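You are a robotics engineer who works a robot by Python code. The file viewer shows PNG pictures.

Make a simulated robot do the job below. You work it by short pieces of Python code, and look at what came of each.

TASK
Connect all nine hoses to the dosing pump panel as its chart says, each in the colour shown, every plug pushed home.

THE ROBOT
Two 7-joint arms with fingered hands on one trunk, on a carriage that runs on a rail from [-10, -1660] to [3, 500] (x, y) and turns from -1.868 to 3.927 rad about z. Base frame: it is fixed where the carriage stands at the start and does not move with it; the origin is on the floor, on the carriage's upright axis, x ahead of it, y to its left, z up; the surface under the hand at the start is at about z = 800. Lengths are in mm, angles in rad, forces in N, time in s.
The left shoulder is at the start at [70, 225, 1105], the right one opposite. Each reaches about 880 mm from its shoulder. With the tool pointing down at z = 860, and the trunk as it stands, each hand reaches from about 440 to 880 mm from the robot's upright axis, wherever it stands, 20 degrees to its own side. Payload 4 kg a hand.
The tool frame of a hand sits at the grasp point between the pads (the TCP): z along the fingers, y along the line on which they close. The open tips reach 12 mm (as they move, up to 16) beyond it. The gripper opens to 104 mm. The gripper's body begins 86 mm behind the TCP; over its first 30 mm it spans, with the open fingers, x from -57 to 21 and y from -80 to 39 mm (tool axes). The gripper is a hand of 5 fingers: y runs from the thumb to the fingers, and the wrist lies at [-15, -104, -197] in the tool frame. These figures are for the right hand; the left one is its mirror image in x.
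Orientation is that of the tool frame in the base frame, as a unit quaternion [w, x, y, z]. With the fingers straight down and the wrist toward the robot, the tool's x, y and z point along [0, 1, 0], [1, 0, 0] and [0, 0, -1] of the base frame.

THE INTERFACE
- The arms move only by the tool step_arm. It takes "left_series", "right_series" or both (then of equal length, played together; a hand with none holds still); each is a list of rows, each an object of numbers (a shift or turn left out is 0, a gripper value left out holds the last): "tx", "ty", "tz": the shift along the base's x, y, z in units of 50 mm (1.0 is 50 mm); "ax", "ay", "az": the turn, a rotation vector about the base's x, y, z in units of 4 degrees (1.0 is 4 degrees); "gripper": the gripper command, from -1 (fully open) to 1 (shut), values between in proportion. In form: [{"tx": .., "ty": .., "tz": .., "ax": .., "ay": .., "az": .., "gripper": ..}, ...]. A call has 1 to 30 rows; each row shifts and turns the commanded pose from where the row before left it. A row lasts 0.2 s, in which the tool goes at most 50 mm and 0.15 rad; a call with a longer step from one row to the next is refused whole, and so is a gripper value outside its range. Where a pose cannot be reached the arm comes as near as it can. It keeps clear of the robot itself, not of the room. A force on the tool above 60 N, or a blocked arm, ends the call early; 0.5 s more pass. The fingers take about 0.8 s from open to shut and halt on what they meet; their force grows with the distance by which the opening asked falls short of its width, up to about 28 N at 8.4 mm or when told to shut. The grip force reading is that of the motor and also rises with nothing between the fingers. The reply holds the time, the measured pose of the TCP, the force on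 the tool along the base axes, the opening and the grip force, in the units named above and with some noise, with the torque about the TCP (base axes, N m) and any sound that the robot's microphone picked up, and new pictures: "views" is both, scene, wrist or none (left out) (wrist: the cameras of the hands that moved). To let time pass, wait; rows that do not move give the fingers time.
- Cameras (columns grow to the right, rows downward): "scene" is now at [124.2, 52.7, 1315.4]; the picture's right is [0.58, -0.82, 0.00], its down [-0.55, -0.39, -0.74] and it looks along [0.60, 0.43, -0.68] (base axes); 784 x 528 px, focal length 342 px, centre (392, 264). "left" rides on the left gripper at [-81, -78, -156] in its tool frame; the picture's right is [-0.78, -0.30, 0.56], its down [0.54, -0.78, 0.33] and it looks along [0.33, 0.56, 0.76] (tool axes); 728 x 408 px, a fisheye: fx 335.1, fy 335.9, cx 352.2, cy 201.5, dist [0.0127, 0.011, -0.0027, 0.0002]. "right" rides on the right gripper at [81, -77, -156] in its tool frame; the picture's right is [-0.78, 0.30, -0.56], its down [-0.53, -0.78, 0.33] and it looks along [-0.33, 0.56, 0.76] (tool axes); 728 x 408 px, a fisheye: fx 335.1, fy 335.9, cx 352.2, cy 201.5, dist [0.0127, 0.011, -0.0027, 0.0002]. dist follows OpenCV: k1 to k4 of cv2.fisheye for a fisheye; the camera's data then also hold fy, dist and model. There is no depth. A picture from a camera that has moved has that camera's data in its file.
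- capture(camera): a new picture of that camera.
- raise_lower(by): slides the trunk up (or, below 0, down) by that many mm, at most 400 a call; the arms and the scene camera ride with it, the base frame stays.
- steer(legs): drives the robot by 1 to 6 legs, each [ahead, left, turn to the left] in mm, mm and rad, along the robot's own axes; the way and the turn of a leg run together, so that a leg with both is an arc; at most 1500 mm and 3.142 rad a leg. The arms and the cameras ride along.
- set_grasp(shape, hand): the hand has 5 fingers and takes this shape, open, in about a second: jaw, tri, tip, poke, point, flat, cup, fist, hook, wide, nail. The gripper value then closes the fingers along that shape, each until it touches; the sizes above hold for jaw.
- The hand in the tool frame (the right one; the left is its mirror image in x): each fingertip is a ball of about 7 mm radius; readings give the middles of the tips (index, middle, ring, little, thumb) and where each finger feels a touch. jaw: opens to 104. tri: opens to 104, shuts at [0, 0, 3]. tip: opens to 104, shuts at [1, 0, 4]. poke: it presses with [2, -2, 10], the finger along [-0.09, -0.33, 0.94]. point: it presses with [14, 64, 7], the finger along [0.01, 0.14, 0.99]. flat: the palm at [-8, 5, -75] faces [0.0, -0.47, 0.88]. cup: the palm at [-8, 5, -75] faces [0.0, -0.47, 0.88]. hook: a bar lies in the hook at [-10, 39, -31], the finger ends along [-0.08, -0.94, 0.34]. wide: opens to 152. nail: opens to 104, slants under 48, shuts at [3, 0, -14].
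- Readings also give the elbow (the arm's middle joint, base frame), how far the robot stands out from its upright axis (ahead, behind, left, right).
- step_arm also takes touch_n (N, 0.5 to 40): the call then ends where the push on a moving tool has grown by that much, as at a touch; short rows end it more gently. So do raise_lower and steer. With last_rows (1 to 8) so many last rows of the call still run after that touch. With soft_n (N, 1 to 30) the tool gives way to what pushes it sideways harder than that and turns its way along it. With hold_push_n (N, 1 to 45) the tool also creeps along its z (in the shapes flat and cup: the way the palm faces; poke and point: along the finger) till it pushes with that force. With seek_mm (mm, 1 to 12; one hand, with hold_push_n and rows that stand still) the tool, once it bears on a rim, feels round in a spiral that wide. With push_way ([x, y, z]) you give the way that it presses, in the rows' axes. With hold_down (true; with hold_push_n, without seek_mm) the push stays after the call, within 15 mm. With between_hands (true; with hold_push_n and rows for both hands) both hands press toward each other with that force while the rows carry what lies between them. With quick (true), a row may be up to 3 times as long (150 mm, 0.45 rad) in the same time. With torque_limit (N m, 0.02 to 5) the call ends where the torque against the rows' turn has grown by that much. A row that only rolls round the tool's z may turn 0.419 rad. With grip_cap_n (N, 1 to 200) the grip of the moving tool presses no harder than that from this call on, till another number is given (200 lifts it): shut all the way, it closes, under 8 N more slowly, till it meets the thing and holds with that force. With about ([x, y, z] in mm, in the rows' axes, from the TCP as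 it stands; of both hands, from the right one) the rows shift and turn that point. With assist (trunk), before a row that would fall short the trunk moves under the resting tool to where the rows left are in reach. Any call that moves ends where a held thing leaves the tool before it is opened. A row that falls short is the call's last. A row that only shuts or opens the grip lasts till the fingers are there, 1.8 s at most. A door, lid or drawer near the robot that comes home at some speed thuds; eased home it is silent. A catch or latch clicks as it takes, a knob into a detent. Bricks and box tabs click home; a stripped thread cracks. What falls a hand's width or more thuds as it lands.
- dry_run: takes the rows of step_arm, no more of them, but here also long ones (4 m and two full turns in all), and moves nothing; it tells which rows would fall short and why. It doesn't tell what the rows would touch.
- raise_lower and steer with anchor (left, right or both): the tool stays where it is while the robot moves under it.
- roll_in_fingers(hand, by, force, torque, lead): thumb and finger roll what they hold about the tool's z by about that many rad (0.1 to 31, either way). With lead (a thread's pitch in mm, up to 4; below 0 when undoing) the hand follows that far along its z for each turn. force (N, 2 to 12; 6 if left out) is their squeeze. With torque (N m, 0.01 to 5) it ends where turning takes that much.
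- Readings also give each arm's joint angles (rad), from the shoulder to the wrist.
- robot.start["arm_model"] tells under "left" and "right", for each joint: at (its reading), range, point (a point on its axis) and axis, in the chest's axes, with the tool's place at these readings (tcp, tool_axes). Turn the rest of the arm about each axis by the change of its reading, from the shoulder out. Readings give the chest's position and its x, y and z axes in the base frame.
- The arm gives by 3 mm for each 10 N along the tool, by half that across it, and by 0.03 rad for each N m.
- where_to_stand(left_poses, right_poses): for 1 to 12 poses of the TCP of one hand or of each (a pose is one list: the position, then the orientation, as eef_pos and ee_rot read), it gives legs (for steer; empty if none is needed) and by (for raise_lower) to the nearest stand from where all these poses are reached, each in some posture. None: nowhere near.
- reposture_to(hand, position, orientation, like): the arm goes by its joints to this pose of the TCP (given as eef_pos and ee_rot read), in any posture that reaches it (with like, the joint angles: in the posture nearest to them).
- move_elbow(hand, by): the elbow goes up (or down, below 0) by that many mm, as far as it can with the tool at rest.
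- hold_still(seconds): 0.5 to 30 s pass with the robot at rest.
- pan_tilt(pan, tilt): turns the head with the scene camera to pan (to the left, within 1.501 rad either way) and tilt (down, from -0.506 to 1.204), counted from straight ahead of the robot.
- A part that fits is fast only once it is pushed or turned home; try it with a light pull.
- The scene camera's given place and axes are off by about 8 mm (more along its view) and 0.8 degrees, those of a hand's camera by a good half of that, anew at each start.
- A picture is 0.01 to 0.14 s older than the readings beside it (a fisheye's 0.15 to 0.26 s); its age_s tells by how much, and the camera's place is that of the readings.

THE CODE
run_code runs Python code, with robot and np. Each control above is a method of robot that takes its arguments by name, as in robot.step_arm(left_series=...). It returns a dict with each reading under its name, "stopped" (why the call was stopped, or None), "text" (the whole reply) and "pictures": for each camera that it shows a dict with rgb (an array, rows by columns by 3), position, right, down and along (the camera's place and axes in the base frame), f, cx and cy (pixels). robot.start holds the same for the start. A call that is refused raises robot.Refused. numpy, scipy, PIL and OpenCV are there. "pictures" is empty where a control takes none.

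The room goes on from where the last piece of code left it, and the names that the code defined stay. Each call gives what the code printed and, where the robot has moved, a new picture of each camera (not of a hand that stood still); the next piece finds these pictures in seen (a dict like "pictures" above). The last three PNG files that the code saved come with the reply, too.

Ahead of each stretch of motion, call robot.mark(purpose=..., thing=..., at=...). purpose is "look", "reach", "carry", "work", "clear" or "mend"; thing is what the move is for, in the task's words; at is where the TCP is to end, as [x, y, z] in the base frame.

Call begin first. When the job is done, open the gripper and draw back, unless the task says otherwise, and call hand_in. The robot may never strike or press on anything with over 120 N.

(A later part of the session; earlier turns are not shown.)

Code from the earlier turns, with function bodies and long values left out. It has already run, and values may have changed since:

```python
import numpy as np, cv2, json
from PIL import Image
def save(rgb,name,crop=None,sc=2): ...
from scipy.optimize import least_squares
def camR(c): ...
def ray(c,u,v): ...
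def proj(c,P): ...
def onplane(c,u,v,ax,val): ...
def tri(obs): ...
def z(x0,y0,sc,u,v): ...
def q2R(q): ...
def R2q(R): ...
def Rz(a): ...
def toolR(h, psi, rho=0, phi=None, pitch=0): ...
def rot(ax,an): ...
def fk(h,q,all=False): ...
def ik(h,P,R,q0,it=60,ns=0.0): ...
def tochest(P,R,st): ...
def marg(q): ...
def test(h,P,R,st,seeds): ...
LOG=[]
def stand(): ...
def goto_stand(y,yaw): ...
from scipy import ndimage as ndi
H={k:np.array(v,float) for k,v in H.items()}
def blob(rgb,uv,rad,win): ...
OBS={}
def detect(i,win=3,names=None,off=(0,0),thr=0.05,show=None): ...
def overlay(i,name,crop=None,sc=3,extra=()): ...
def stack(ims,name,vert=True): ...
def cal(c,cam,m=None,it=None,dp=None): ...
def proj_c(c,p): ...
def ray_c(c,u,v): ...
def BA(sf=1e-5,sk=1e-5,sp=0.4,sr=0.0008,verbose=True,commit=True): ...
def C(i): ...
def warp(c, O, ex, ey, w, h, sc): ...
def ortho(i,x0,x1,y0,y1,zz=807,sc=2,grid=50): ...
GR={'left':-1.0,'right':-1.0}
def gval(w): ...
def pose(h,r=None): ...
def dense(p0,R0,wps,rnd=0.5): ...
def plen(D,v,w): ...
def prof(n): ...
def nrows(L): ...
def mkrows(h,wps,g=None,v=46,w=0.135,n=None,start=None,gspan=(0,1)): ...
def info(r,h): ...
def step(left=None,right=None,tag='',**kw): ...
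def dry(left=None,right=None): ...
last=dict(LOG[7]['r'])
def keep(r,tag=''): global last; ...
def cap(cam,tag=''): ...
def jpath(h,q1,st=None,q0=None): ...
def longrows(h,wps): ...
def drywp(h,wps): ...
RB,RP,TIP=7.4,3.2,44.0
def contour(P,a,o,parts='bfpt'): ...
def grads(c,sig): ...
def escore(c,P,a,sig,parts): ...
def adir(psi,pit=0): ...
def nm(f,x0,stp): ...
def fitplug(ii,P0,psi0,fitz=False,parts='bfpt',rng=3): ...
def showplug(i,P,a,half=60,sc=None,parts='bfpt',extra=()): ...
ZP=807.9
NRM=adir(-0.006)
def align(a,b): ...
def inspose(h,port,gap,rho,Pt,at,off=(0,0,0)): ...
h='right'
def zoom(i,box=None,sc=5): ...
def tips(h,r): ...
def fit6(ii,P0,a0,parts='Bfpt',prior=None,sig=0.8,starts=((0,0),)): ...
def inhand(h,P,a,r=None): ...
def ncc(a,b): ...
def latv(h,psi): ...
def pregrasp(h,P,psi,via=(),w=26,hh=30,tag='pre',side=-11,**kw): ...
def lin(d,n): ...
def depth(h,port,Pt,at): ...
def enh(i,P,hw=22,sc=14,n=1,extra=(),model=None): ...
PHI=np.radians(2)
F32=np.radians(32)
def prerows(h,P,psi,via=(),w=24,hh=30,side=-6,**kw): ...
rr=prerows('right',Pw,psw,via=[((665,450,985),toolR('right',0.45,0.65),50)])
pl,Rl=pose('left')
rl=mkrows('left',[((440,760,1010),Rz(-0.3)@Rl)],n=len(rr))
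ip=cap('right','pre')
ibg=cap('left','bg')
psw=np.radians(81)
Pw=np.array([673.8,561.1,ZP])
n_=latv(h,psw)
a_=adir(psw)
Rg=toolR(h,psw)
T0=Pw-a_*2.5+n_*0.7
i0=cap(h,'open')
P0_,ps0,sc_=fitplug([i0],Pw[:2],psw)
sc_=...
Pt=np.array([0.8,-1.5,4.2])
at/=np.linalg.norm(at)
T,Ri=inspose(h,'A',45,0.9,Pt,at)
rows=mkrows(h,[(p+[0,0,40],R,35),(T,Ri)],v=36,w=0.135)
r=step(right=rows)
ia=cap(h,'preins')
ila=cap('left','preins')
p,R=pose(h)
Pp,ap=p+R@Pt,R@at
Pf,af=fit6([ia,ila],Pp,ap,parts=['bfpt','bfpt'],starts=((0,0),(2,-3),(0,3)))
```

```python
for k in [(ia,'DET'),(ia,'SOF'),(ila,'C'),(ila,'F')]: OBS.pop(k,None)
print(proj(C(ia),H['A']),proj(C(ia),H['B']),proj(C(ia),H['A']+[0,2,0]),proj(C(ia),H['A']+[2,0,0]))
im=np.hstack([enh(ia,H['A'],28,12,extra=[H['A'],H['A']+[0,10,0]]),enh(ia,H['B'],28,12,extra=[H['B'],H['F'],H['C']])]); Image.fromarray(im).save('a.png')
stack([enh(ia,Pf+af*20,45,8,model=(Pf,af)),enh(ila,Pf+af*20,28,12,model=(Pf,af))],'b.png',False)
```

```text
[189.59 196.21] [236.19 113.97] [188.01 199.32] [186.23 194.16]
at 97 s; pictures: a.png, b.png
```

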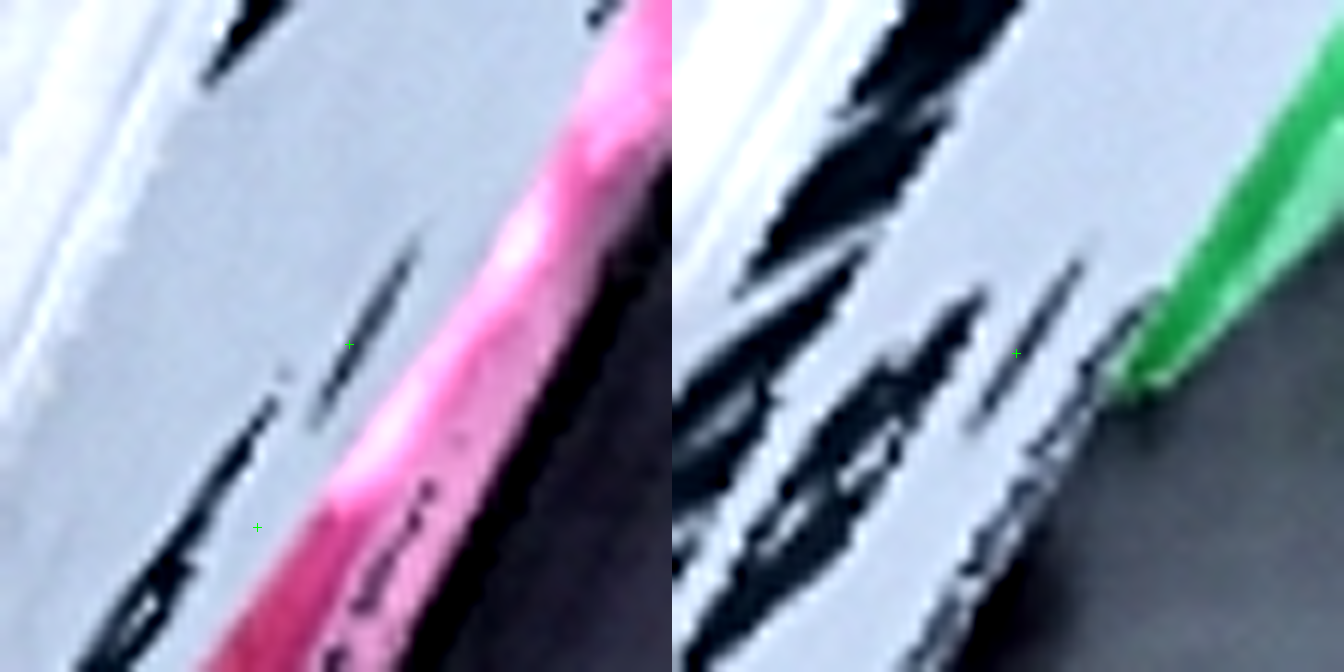

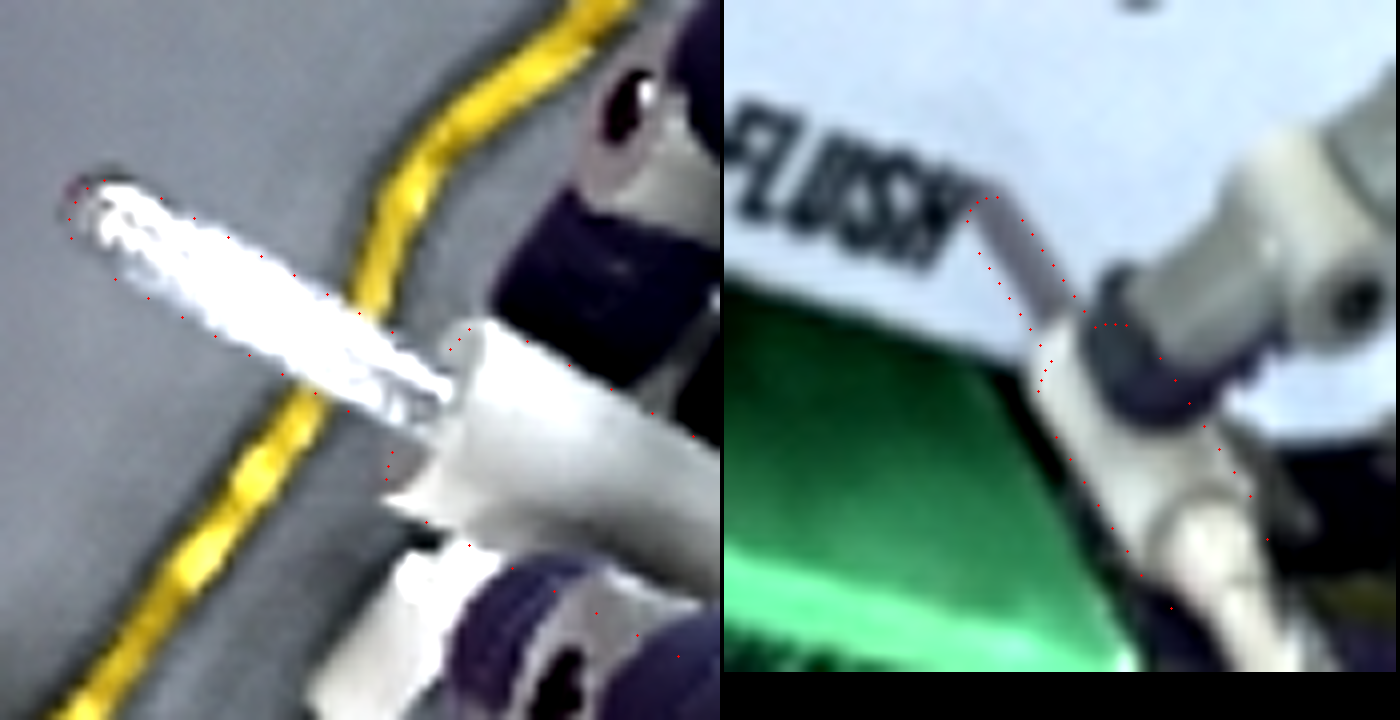

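```python
DP2={}
def C(i): return cal(LOG[i]['c'],LOG[i]['cam'],dp=DP2.get(i))
EY=np.array([-NRM[1],NRM[0],0]); EZ=np.array([0,0,1.])
def holefit(i,k,win=4,raw=True):
    c=cal(LOG[i]['c'],LOG[i]['cam']) if raw else C(i); P=H[k]; im=np.asarray(c['rgb'],np.float32); g=im.max(2)*.5+im.mean(2)*.5
    d=P-c['position']
    if d@c['along']<20 or d@NRM<0.06*np.linalg.norm(d): return None
    uv=proj(c,P); an=np.linspace(0,2*np.pi,32,endpoint=False)
    ring=lambda r:proj(c,P+r*(np.outer(np.cos(an),EY)+np.outer(np.sin(an),EZ)))-uv
    e=ring(4.6); m=int(np.abs(e).max()*1.5+4); 
    if uv[0]<m+win+1 or uv[1]<m+win+1 or uv[0]>g.shape[1]-m-win-2 or uv[1]>g.shape[0]-m-win-2: return None
    def mask(e):
        M=np.zeros(((2*m+1)*8,)*2,np.uint8); cv2.fillPoly(M,[np.round((e+m+.5)*8-.5).astype(np.int32)],255); return cv2.resize(M.astype(np.float32)/255,(2*m+1,)*2,interpolation=cv2.INTER_AREA)
    T=ndi.gaussian_filter(mask(e),0.9 if LOG[i]['cam']=='left' else 0.55); W=ndi.binary_dilation(mask(ring(6.5))>0.3,iterations=2); t=T[W]-T[W].mean(); t/=np.linalg.norm(t)
    yy,xx=np.nonzero(W); yy=yy-m; xx=xx-m
    def sc(d,o=1):
        v=ndi.map_coordinates(g,[yy+uv[1]+d[1],xx+uv[0]+d[0]],order=o); v=v-v.mean(); return (v@t)/(np.linalg.norm(v)+1e-6)
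    gr=[(sc((a,b)),a,b) for a in np.arange(-win,win+.1,0.7) for b in np.arange(-win,win+.1,0.7)]; _,a,b=min(gr)
    x,v=nm(sc,[a,b],[.4,.4])
    return (uv+x,-v) if -v>0.8 and np.abs(x).max()<win+.5 else None
def register(i,names=None,win=4,add=False,quiet=False):
    e=LOG[i]; ob={}
    for k in names or [k for k in H if k not in DONE]:
        b=holefit(i,k,win)
        if b: ob[k]=b[0]
    if not ob: DP2.pop(i,None); print('  no holes in',i); return ob
    P=np.array([H[k] for k in ob]); U=np.array(list(ob.values()))
    def f(x):
        r=((proj(cal(e['c'],e['cam'],dp=x),P)-U)/0.3).ravel(); return np.r_[np.sign(r)*np.sqrt(4*np.log1p(r*r/4)),x[:3]/1.2,x[3:]/0.0015]
    x=least_squares(f,np.zeros(6),x_scale=[1,1,1,.002,.002,.002]).x; DP2[i]=x; res=proj(C(i),P)-U
    if not quiet: print('  reg',i,e['cam'],list(ob),'shift',camR(e['c'])@x[:3],'rot',x[3:]*1000,'rms %.2f'%np.sqrt((res**2).mean()))
    if add:
        for k,rr in zip(ob,res):
            if np.abs(rr).max()<0.8: OBS[(i,k)]=tuple(ob[k])
    return ob
DONE=set()
register(ia);register(ila,win=2.5)
Pf,af=fit6([ia,ila],Pf,af,parts=['bfpt','bfpt'],starts=((0,0),(-1,1))); print('tip-hole',Pf+af*TIP-H['A'],af)
```

```text
reg 58 right ['2O', 'A', 'B', 'C'] shift [0.07 0.19 0.75] rot [-0.2  -1.05  1.94] rms 0.24
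  reg 59 left ['1I', '1O', '2I', '2O', 'A', 'B', 'DET', 'SOF', 'WAT', 'BLE'] shift [ 0.27 -0.84 -0.29] rot [-0.04  0.9  -1.06] rms 0.10
    [679.   414.9  985.31   3.56 -10.37] -8.436
    [679.   414.91 985.3    3.55 -10.35] -8.436
tip-hole [-48.88   0.86 -17.85] [ 0.98  0.06 -0.18]
at 97 s; pictures: none, as the robot has not moved
```

```python
def escore2(c,P,a,sig,parts,m0=9):
    X,N,W=contour(P,a,c['position'],parts); uv=proj(c,X); nn=proj(c,X+0.5*N)-uv; nn/=np.linalg.norm(nn,axis=1,keepdims=True)
    G=grads(c,sig); out=[]
    for o in(-1.3,0,1.3):
        q=uv+nn*o*max(sig,1); smp=lambda im:ndi.map_coordinates(im,[q[:,1],q[:,0]],order=3,prefilter=False,mode='nearest')
        g=np.array([smp(G[0][k])*nn[:,0]+smp(G[1][k])*nn[:,1] for k in range(3)]); out.append(np.sqrt((g**2).mean(0)))
    out=np.array(out); m=(out[1]-0.3*(out[0]+out[2]))/(out.max(0)+m0*0.5)
    return (W*m).sum()/W.sum()
def fithand(h,ii,Pt0,at0,parts=None,sP=(1.5,1.2,1.2),sa=(2.5,2.0),r=None,wt=60):
    p,R=pose(h,r); cs=[C(i) for i in ii]; sg=1 if h=='right' else -1
    parts=parts or ['Bfpt']+['bfpt']*(len(ii)-1)
    x0=np.r_[Pt0,np.degrees(np.arctan2(at0[2],sg*at0[0])),np.degrees(np.arcsin(at0[1]))]; sd=np.r_[sP,sa]
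    def un(x): f_,y_=np.radians(x[3:]); return x[:3],np.array([sg*np.cos(f_)*np.cos(y_),np.sin(y_),np.sin(f_)*np.cos(y_)])
    def f(x,s_):
        Pt,at=un(x); return -wt*sum(escore2(c,p+R@Pt,R@at,s_,pp) for c,pp in zip(cs,parts))+0.5*(((x-x0)/sd)**2).sum()
    rng=np.random.default_rng(0); cand=sorted([(f(x,1.2),tuple(x)) for x in [x0]+list(x0+sd*rng.normal(size=(120,5))*0.9)])[:4]; res=[]
    for _,x in cand:
        x,_=nm(lambda x:f(x,1.2),x,sd*.5); x,v=nm(lambda x:f(x,0.8),x,sd*.3); res.append((v,tuple(x)))
    res.sort(); x=np.array(res[0][1]); Pt,at=un(x)
    print('  fit',x,'costs',[round(v,1) for v,_ in res],'tips',[(R@(un(np.array(y))[0]+un(np.array(y))[1]*TIP-Pt-at*TIP)).round(1).tolist() for _,y in res[1:]],'sc',[round(escore2(c,p+R@Pt,R@at,.8,pp),2) for c,pp in zip(cs,parts)])
    return Pt,at
Pt0=np.array([0.6,-0.3,4.3]); at0=np.array([np.cos(PHI),-0.01,np.sin(PHI)])
Pt,at=fithand(h,[ia,ila],Pt0,at0); p,R=pose(h); Pf,af=p+R@Pt,R@at; print(depth(h,'A',Pt,at),af)
stack([enh(ia,Pf+af*20,45,7,model=(Pf,af)),enh(ila,Pf+af*20,26,12,model=(Pf,af))],'b.png',False)
```

```text
fit [ 1.83  0.37  3.66  3.49 -0.43] costs [np.float64(-53.6), np.float64(-44.0), np.float64(-44.0), np.float64(-43.8)] tips [[-1.1, 0.0, 0.8], [-1.1, 0.0, 0.8], [-3.2, -0.4, -0.2]] sc [np.float64(0.48), np.float64(0.42)]
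[-44.8   -2.   -11.43] [ 1.    0.01 -0.04]
at 97 s; pictures: b.png
```

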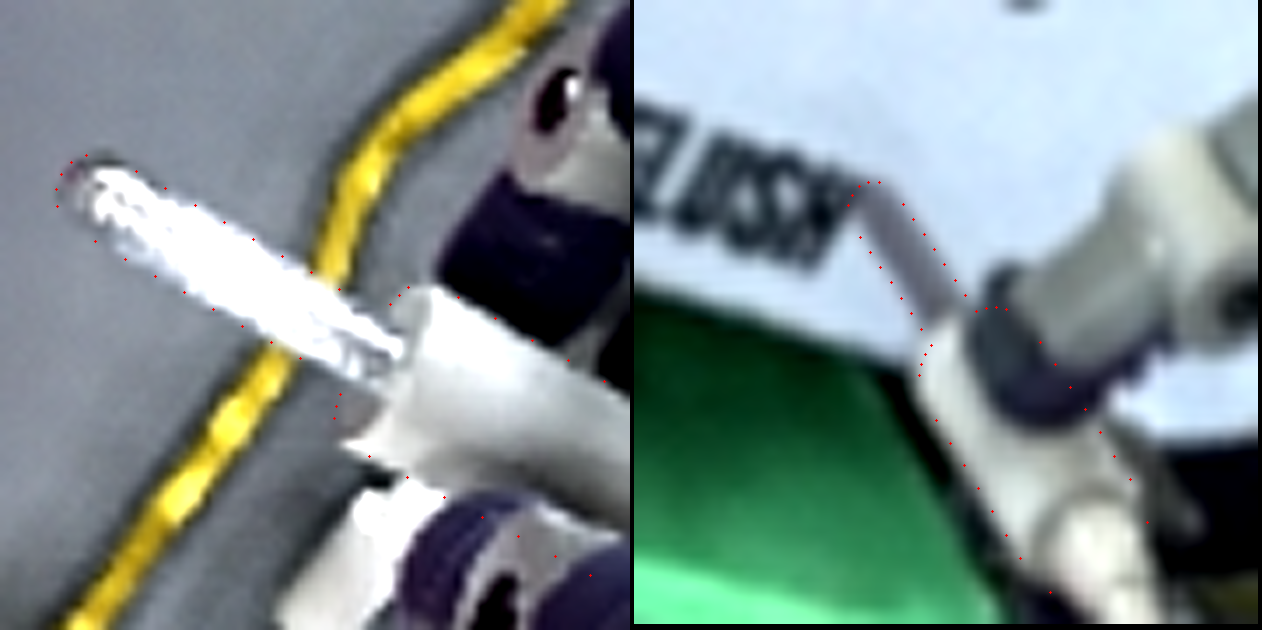

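```python
def toline(h,port,gap,Pt,at):
    p,R=pose(h); R2=align(R@at,NRM)@R
    return H[port]-NRM*(TIP+gap)-R2@Pt,R2
T,Ri=toline(h,'A',8,Pt,at)
r=step(right=mkrows(h,[(T-NRM*15,Ri,12),(T,Ri)],v=22)); print(depth(h,'A',Pt,at))
ia2=cap(h,'g8'); ila2=cap('left','g8'); register(ila2,win=2.5,names=['1I','1O','2I','2O','A','DET','SOF'])
DP2[ia2]=DP2[ia]
Pt2,at2=fithand(h,[ia2,ila2],Pt,at,sP=(1,1,1),sa=(1.2,1)); print(depth(h,'A',Pt2,at2))
p,R=pose(h); Pf,af=p+R@Pt2,R@at2
stack([enh(ia2,Pf+af*20,45,7,model=(Pf,af)),enh(ila2,Pf+af*25,26,12,model=(Pf,af),extra=[H['A']])],'b.png',False)
```

```text
right t 100.9 p [717.4, 414.7, 997.7] F [-0.8, 0.5, 0.1] T [-0.02, -0.07, 0.03] w 10.9 gf 8.1 q [ 1.01  0.61 -0.6   1.29  1.09 -1.77  2.33] elb [442.9, 153.6, 1085.3] stop: None
    ['right_touch: [[9.1, 5.6, 4.3], [-9.5, 6.8, 4.2], -, -, [0.9, -7.7, 3.0]]', "right joints allow a turn about the tool's z of: [1.222, -1.745]"]
[-7.63  0.45  0.05]
  reg 61 left ['1I', '1O', '2I', '2O', 'A', 'DET', 'SOF'] shift [ 0.55 -0.84 -0.19] rot [-0.12  0.5  -0.34] rms 0.09
  fit [ 0.02 -0.53  4.39  4.16 -1.81] costs [np.float64(-38.2), np.float64(-38.2), np.float64(-38.2), np.float64(-38.2)] tips [[0.0, -0.0, 0.0], [-0.0, -0.0, -0.0], [0.0, -0.0, -0.0]] sc [np.float64(0.42), np.float64(0.28)]
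[-9.4   2.73  0.76]
at 101 s; pictures: scene, right, b.png
```

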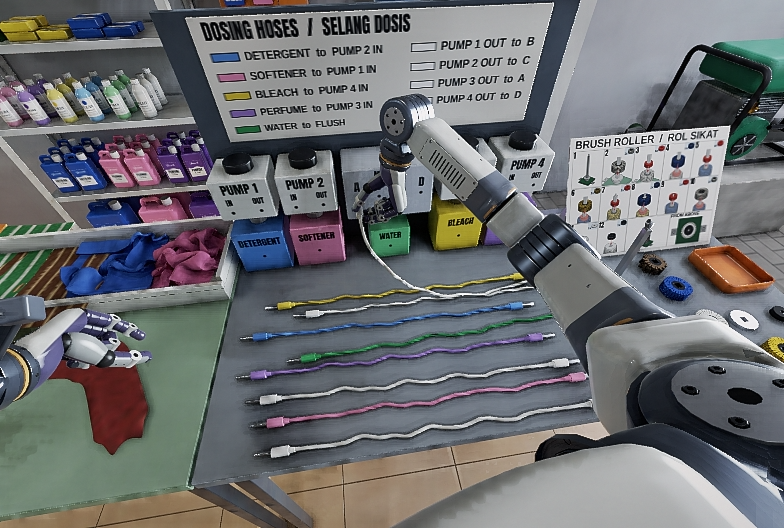

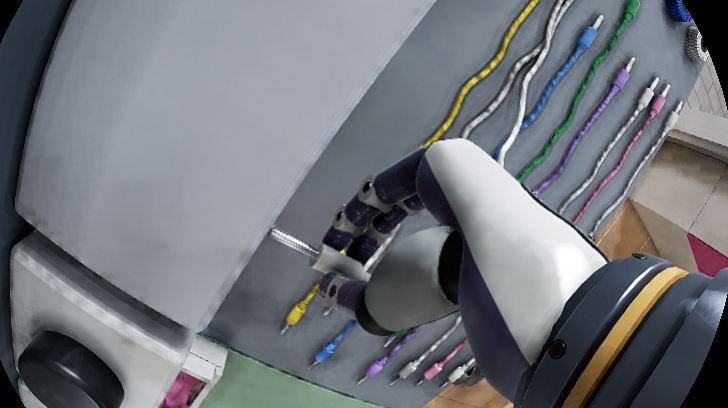

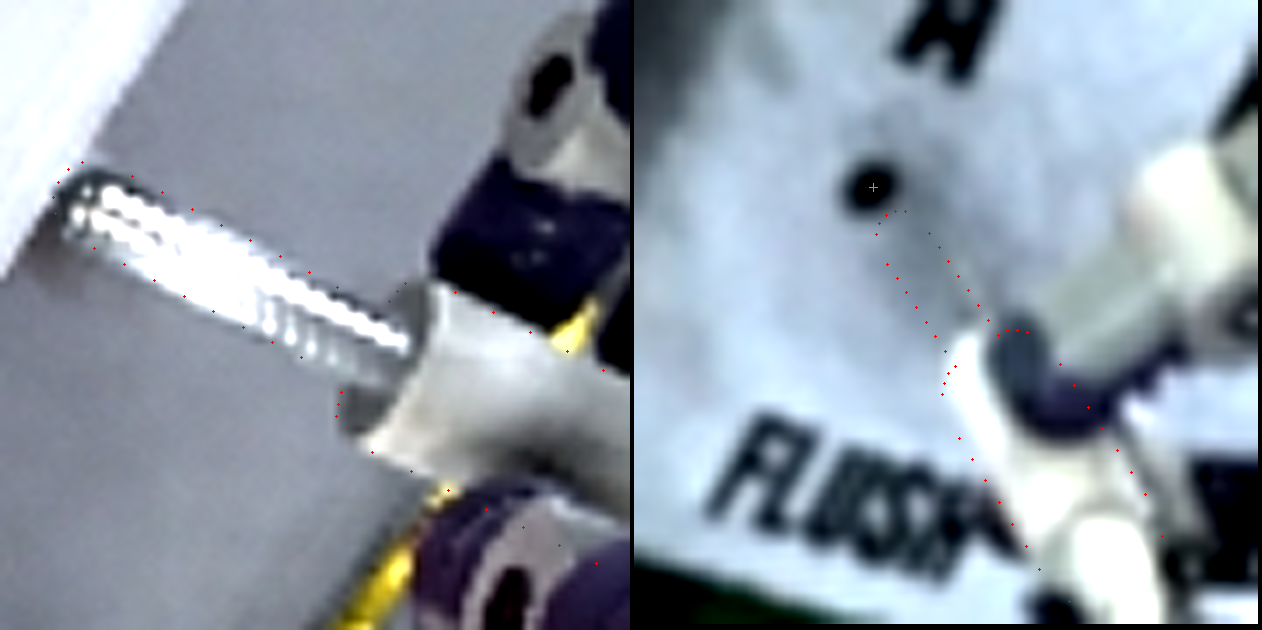

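```python
robot.mark(purpose="work",thing="white hose plug into manifold port A",at=[756,412,997])
Pt,at=Pt2,at2
r=step(right=lin([2,-2.1,-1.4],2)+lin(NRM*30,12),touch_n=3); print(r.get('right_touch'),depth(h,'A',Pt,at))
ia=cap(h,'ins'); ila=cap('left','ins')
p,R=pose(h); Pf,af=p+R@Pt,R@at
stack([enh(ia,Pf+af*20,45,7,model=(Pf,af)),enh(ila,Pf+af*15,26,12,model=(Pf,af),extra=[H['A']])],'b.png',False)
```

```text
right t 104.3 p [735.3, 413.0, 995.7] F [-0.1, 0.2, -0.6] T [0.0, -0.01, 0.0] w 11.5 gf 7.7 q [ 1.05  0.58 -0.61  1.18  1.07 -1.75  2.27] elb [451.7, 165.0, 1095.6] stop: stopped in row 11 (right hand): the force on the tool changed by as much as was asked; the commanded pose now lies on the row's line, as far along as the tool got
    ['right_touch: [[9.3, 6.3, 3.6], [-8.4, 6.7, 3.4], -, -, [1.5, -8.2, 2.9]]', "right joints allow a turn about the tool's z of: [0.873, -1.745]", "stopped in row 11 (right hand): the force on the tool changed by as much as was asked; the commanded pose now lies on the row's line, as far along as the tool got"]
[[9.3, 6.3, 3.6], [-8.4, 6.7, 3.4], None, None, [1.5, -8.2, 2.9]] [ 8.5   1.03 -1.24]
at 104 s; pictures: scene, right, b.png
```

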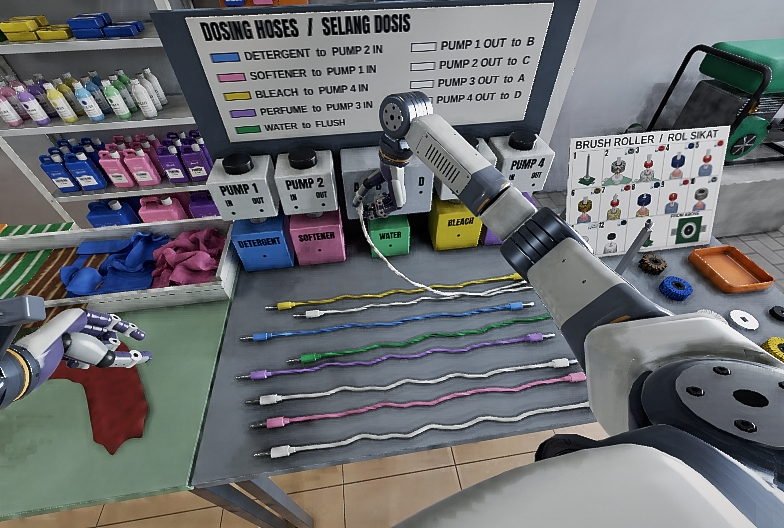

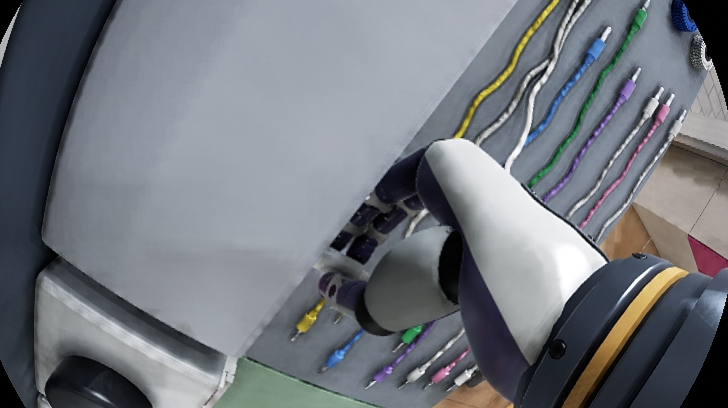

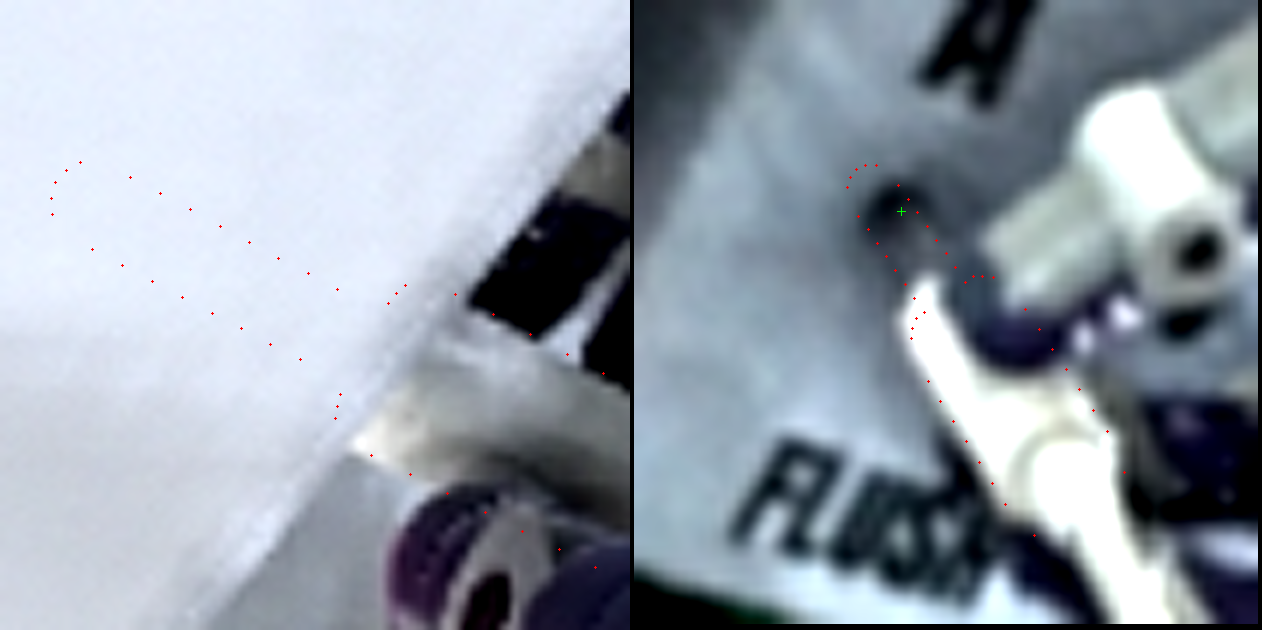

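```python
rows=lin(NRM*26,13)
for x in rows: x['gripper']=1.0
r=step(right=rows,touch_n=14,grip_cap_n=24); print(r['right_fingertips'],depth(h,'A',Pt,at))
ila=cap('left','ins'); isa=cap('scene','ins')
Ph=H['A']-NRM*14
stack([enh(ila,Ph,26,12,model=(Ph,NRM),extra=[H['A']]),enh(isa,Ph,26,12,model=(Ph,NRM),extra=[H['A']])],'b.png',False)
```

```text
right t 107.6 p [756.0, 412.0, 997.1] F [-6.0, -0.2, 0.9] T [0.0, -0.1, -0.06] w 7.0 gf 24.6 q [ 1.11  0.55 -0.62  1.05  1.05 -1.72  2.21] elb [458.6, 179.5, 1107.8] stop: stopped in row 13 (right hand): the force on the tool changed by as much as was asked; the commanded pose now lies on the row's line, as far along as the tool got
    ['right_touch: [[8.3, 3.7, 3.4], [-8.0, 5.4, 3.8], -, -, [0.3, -7.8, 3.4]]', "right joints allow a turn about the tool's z of: [0.698, -1.745]", "stopped in row 13 (right hand): the force on the tool changed by as much as was asked; the commanded pose now lies on the row's line, as far along as the tool got"]
[[7.4, 9.5, 3.7], [-7.7, 9.6, 2.4], [-24.6, -3.6, -66.5], [-36.5, -6.2, -70.9], [-0.5, -14.1, 3.5]] [29.22 -0.04  0.33]
at 108 s; pictures: scene, right, b.png
```

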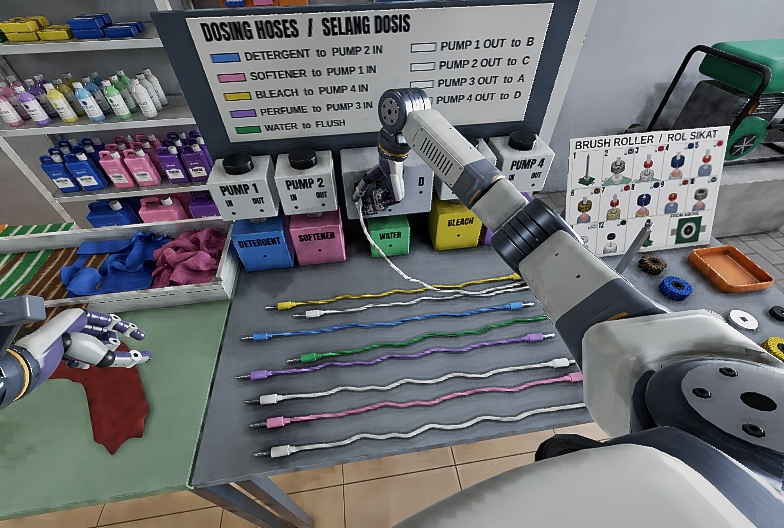

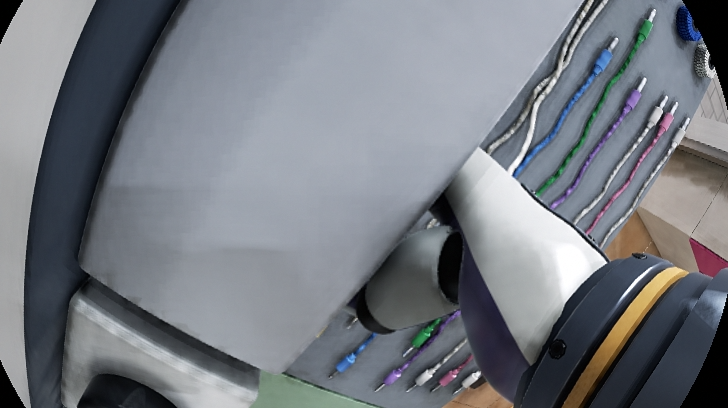

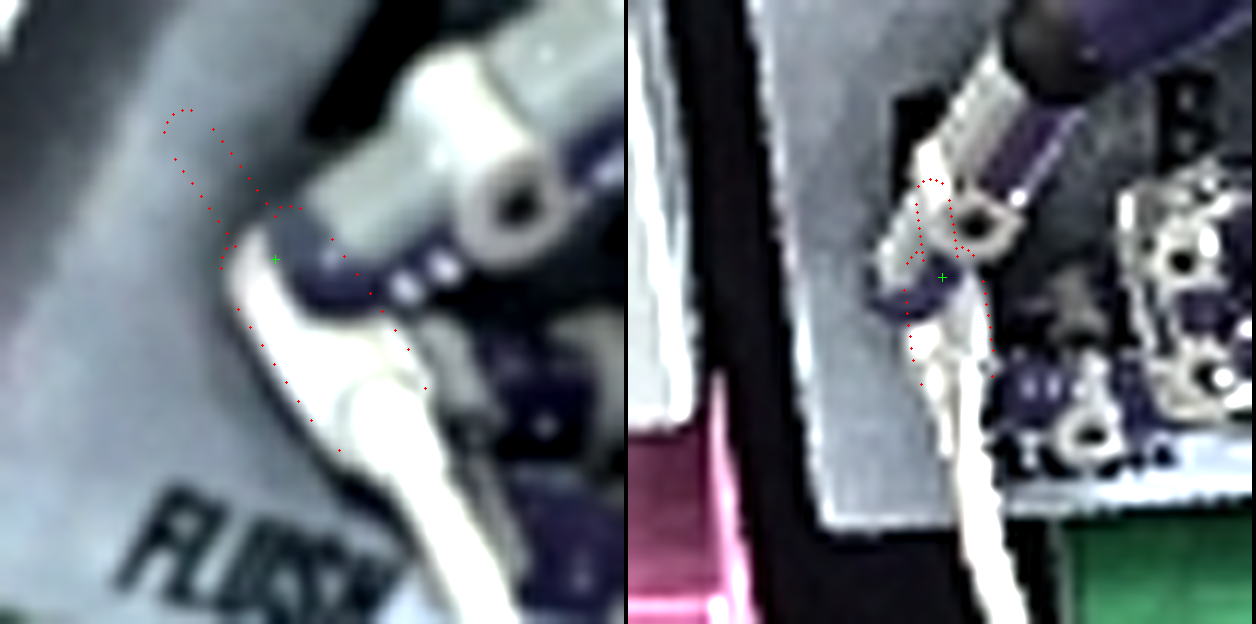

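```python
p,R=pose(h)
R2=toolR(h,-0.006,0.9,phi=np.radians(9)); T=H['A']-NRM*22.5-R2@np.array([0,-0.5,1.0])
rows=[dict(gripper=gval(24)),{}]+mkrows(h,[(T,R2)],v=8,w=0.06)
r=step(right=rows); print(r.get('right_touch'))
ila=cap('left','open'); isa=cap('scene','open')
stack([enh(ila,Ph,26,12,model=(Ph,NRM),extra=[H['A']]),enh(isa,Ph,26,12,model=(Ph,NRM),extra=[H['A']])],'b.png',False)
```

```text
right t 110.4 p [750.3, 416.0, 993.8] F [-0.6, 0.6, 0.0] T [0.0, -0.01, -0.01] w 23.1 gf 0.1 q [ 1.04  0.57 -0.61  1.2   1.   -1.7   2.34] elb [447.8, 166.3, 1092.4] stop: None
    ["right joints allow a turn about the tool's z of: [1.047, -1.92]"]
None
at 110 s; pictures: scene, right, b.png
```

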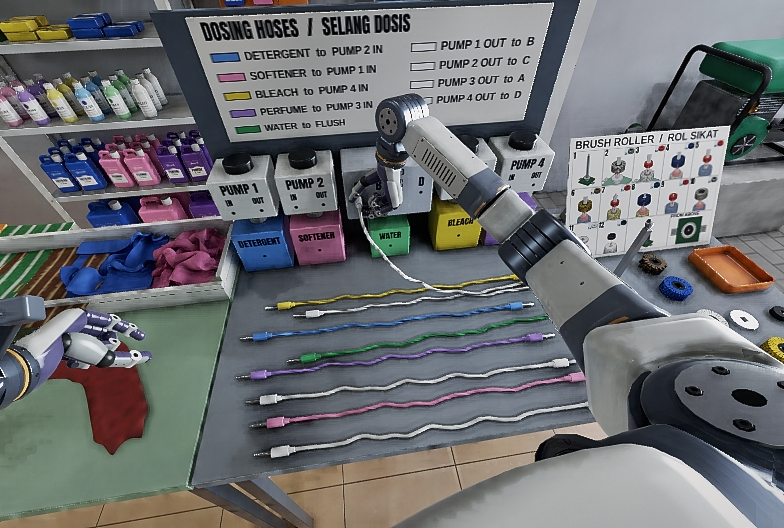

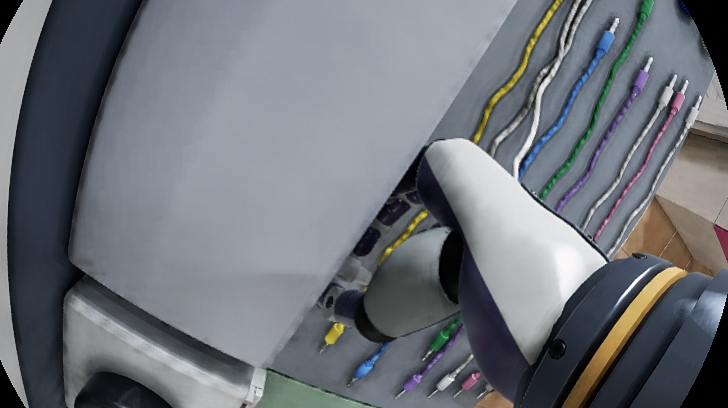

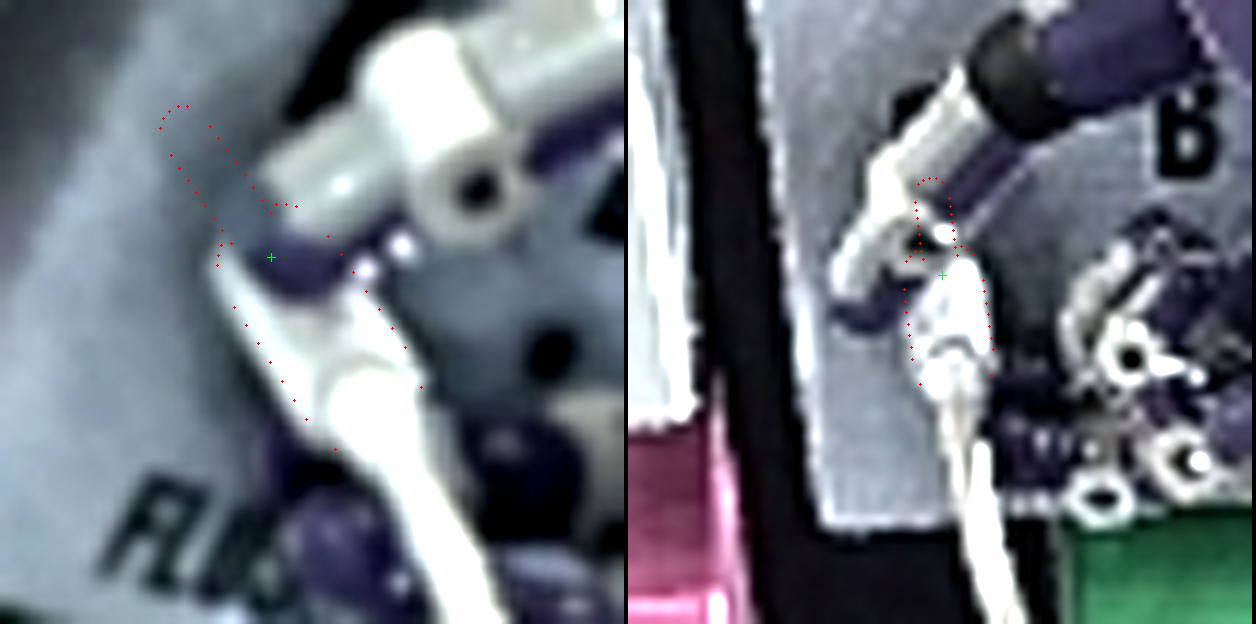

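```python
r=step(right=[dict(gripper=1.0)],grip_cap_n=20); print(r.get('right_touch'))
r=step(right=lin(NRM*8,8),touch_n=13); print(r.get('right_touch'))
j1=cap('left','push')
r=step(right=lin(-NRM*6,8),touch_n=max(2.5,-r['right_ft_force'][0]+2.5)); print(r.get('right_touch'))
j2=cap('left','pull')
stack([enh(j1,Ph,26,12,model=(Ph,NRM),extra=[H['A']]),enh(j2,Ph,26,12,model=(Ph,NRM),extra=[H['A']])],'b.png',False)
```

```text
right t 111.5 p [750.2, 416.4, 993.4] F [0.1, 0.5, 0.7] T [-0.01, 0.02, -0.05] w 9.8 gf 20.0 q [ 1.04  0.57 -0.61  1.2   1.   -1.7   2.34] elb [449.1, 166.5, 1094.8] stop: None
    ['left_mean force: [0.27, -0.08, 0.12]', 'right_mean force: [-0.2, -0.27, 0.37]', 'right_touch: [[9.3, 5.0, 2.8], [-8.5, 4.6, 1.9], -, -, [-0.2, -9.2, 1.7]]', "right joints allow a turn about the tool's z of: [1.047, -1.92]"]
[[9.3, 5.0, 2.8], [-8.5, 4.6, 1.9], None, None, [-0.2, -9.2, 1.7]]
right t 113.4 p [754.0, 415.2, 993.2] F [-10.0, -0.5, 0.8] T [-0.03, 0.08, -0.04] w 7.8 gf 19.9 q [ 1.06  0.56 -0.62  1.16  1.   -1.69  2.33] elb [452.9, 172.4, 1094.6] stop: None
    ['right_touch: [[7.5, 5.2, 2.4], [-8.8, 5.8, 2.6], -, -, [-1.0, -8.4, 0.8]]', "right joints allow a turn about the tool's z of: [0.873, -1.92]", 'heard: snap']
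[[7.5, 5.2, 2.4], [-8.8, 5.8, 2.6], None, None, [-1.0, -8.4, 0.8]]
right t 115.2 p [752.1, 417.0, 993.5] F [-0.4, 0.4, -0.2] T [-0.03, 0.04, -0.05] w 7.8 gf 20.5 q [ 1.05  0.57 -0.61  1.19  1.   -1.69  2.34] elb [449.8, 165.9, 1093.5] stop: None
    ['right_touch: [[8.9, 5.3, 2.9], [-7.6, 6.6, 2.1], -, -, [0.4, -9.3, 1.1]]', "right joints allow a turn about the tool's z of: [1.047, -1.92]"]
[[8.9, 5.3, 2.9], [-7.6, 6.6, 2.1], None, None, [0.4, -9.3, 1.1]]
at 115 s; pictures: scene, right, b.png
```

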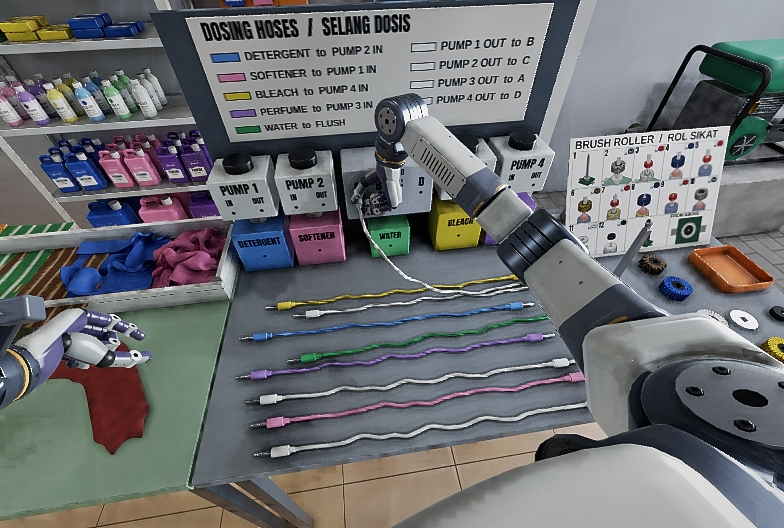

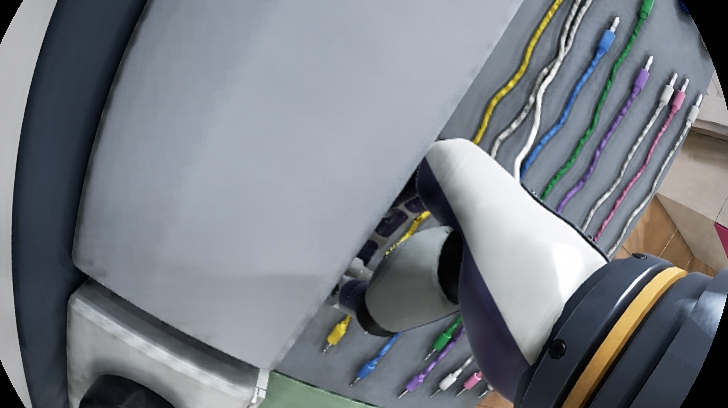

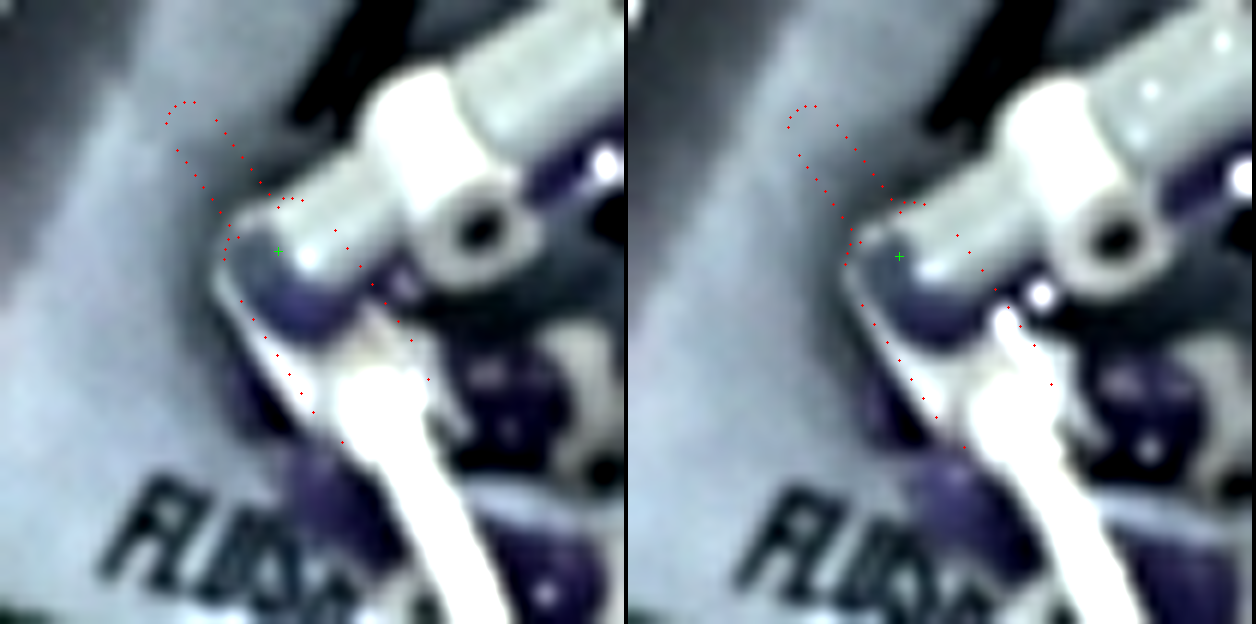

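```python
r=step(right=lin(-NRM*5,7)+[{},{}],touch_n=3.5); print(r.get('right_touch'),r.get('right_mean force'))
j2=cap('left','pull'); register(j2,win=2.5,names=['1I','1O','2I','2O','DET','SOF'])
stack([enh(j2,Ph,26,12,model=(Ph,NRM),extra=[H['A']])],'b.png',False)
```

```text
right t 116.8 p [751.6, 417.1, 993.8] F [1.2, 1.0, -0.2] T [-0.01, 0.04, 0.0] w 7.8 gf 19.9 q [ 1.04  0.57 -0.61  1.19  1.   -1.7   2.34] elb [450.7, 168.3, 1091.9] stop: stopped in row 5 (right hand): the force on the tool changed by as much as was asked; the commanded pose now lies on the row's line, as far along as the tool got
    ['right_touch: [[8.8, 6.6, 2.8], [-8.2, 6.1, 1.8], -, -, [0.3, -9.4, 1.6]]', "right joints allow a turn about the tool's z of: [1.047, -1.92]", "stopped in row 5 (right hand): the force on the tool changed by as much as was asked; the commanded pose now lies on the row's line, as far along as the tool got"]
[[8.8, 6.6, 2.8], [-8.2, 6.1, 1.8], None, None, [0.3, -9.4, 1.6]] None
  reg 70 left ['1I', '1O', '2I', '2O', 'DET', 'SOF'] shift [-0.22 -0.69  0.49] rot [-0.23  0.72 -0.1 ] rms 0.09
at 117 s; pictures: scene, b.png
```

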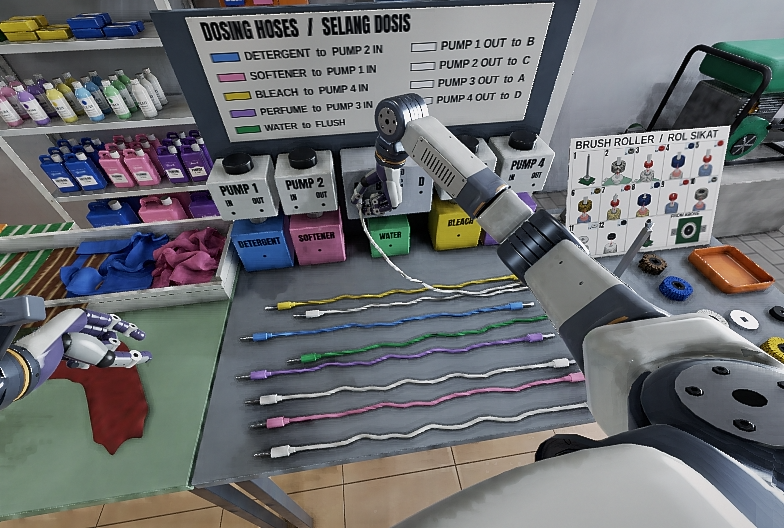

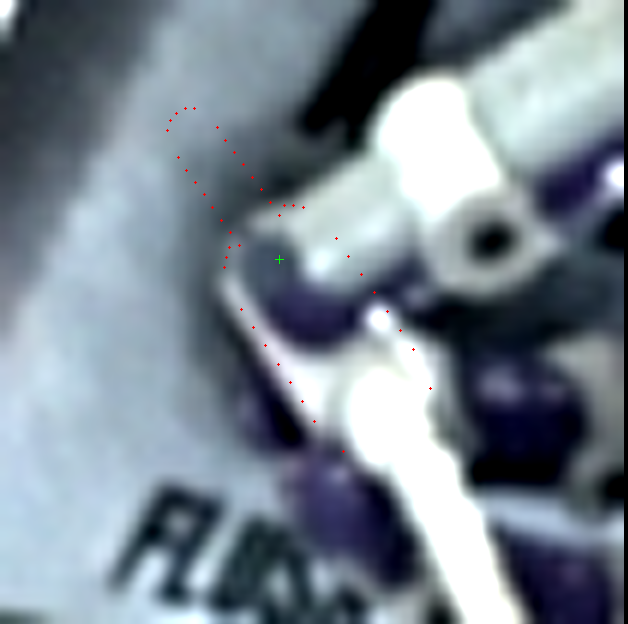

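```python
DONE.add('A')
STR=(430,0.35);STL=(220,-0.35)
def parkpose(h,st=None,zz=1030):
    st=st or stand(); sg=1 if h=='left' else -1
    return Rz(st[1])@np.array([522,sg*150,0])+[0,st[0],zz+st[2]-1228], Rz(st[1])@toolR(h,-sg*1.42,0,phi=F32)
def release(h,nxt,w=30,g=None):
    p,R=pose(h); out=-R[:,2]
    rows=[dict(gripper=gval(w)),{}]; GR0=GR[h]; GR[h]=gval(w)
    rows+=mkrows(h,[(p+out*26-NRM*14,R,15),(p+out*40-NRM*75,R,40)]+nxt,g=g,gspan=(0.4,1)); GR[h]=GR0
    return rows
Pk,Rk=parkpose('right')
robot.mark(purpose="clear",thing="white hose plug in port A",at=[float(x) for x in Pk])
rows=release('right',[(Pk,Rk)]); print(len(rows),dry(right=rows)['text'].split('\n')[0])
step(right=rows)
i_a=cap('left','afterA'); i_b=cap('right','afterA')
robot.mark(purpose="reach",thing="right plug of the yellow hose",at=[643,45,812])
goto_stand(*STL)
keep(robot.pan_tilt(pan=0.5,tilt=0.8),'L1'); iS=len(LOG)-1
register(iS,win=3,add=True); register(i_a,add=True); register(i_b,add=True)
ir_=cap('right','L1'); il_=cap('left','L1'); register(ir_,add=True); register(il_,add=True)
stack([ortho(iS,440,780,-160,760,807,1.6),ortho(ir_,440,780,-160,300,807,2.5)],'a.png')
```

```text
19 every row is in reach
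right t 121.9 p [541.6, 464.6, 1026.2] F [0.4, -0.7, 0.8] T [0.01, 0.01, -0.01] w 31.4 gf 0.0 q [ 0.72  0.96 -0.7   2.22  0.85 -1.2   1.35] elb [376.0, 36.9, 1080.1] stop: None
    ["right joints allow a turn about the tool's z of: [1.745, -4.014]"]
stand [4.0, 220.5, -0.358] [1.0, 221.4, 1225.4] None
  reg 74 scene ['1I', '1O', '2I', '2O', 'C', '3I', '3O', '4I', '4O', 'PER'] shift [ 0.27 -0.31  0.06] rot [0.08 0.41 0.17] rms 0.15
  reg 71 left ['1I', '1O', '2I', '2O', 'B', 'C', 'D', 'DET', 'SOF', 'WAT'] shift [-0.53 -0.42  0.52] rot [-0.01  1.29 -0.18] rms 0.10
  reg 72 right ['1I', '1O', '2I', '2O', 'B', 'C', 'D', 'F', '3I', '3O', 'DET'] shift [-0.66 -1.45 -2.64] rot [-1.62 -0.85  0.61] rms 0.14
  reg 75 right ['C', 'D', 'F', '3I', '3O', '4I', '4O', 'WAT', 'BLE', 'PER'] shift [-0.71  0.2   0.65] rot [-0.03 -0.73 -0.58] rms 0.11
  reg 76 left ['B', 'C', 'D', 'F', '3I', '3O', '4I', '4O', 'PER'] shift [-0.46 -0.16  1.43] rot [0.6  0.59 0.62] rms 0.12
at 126 s; pictures: scene, right, left, a.png
```

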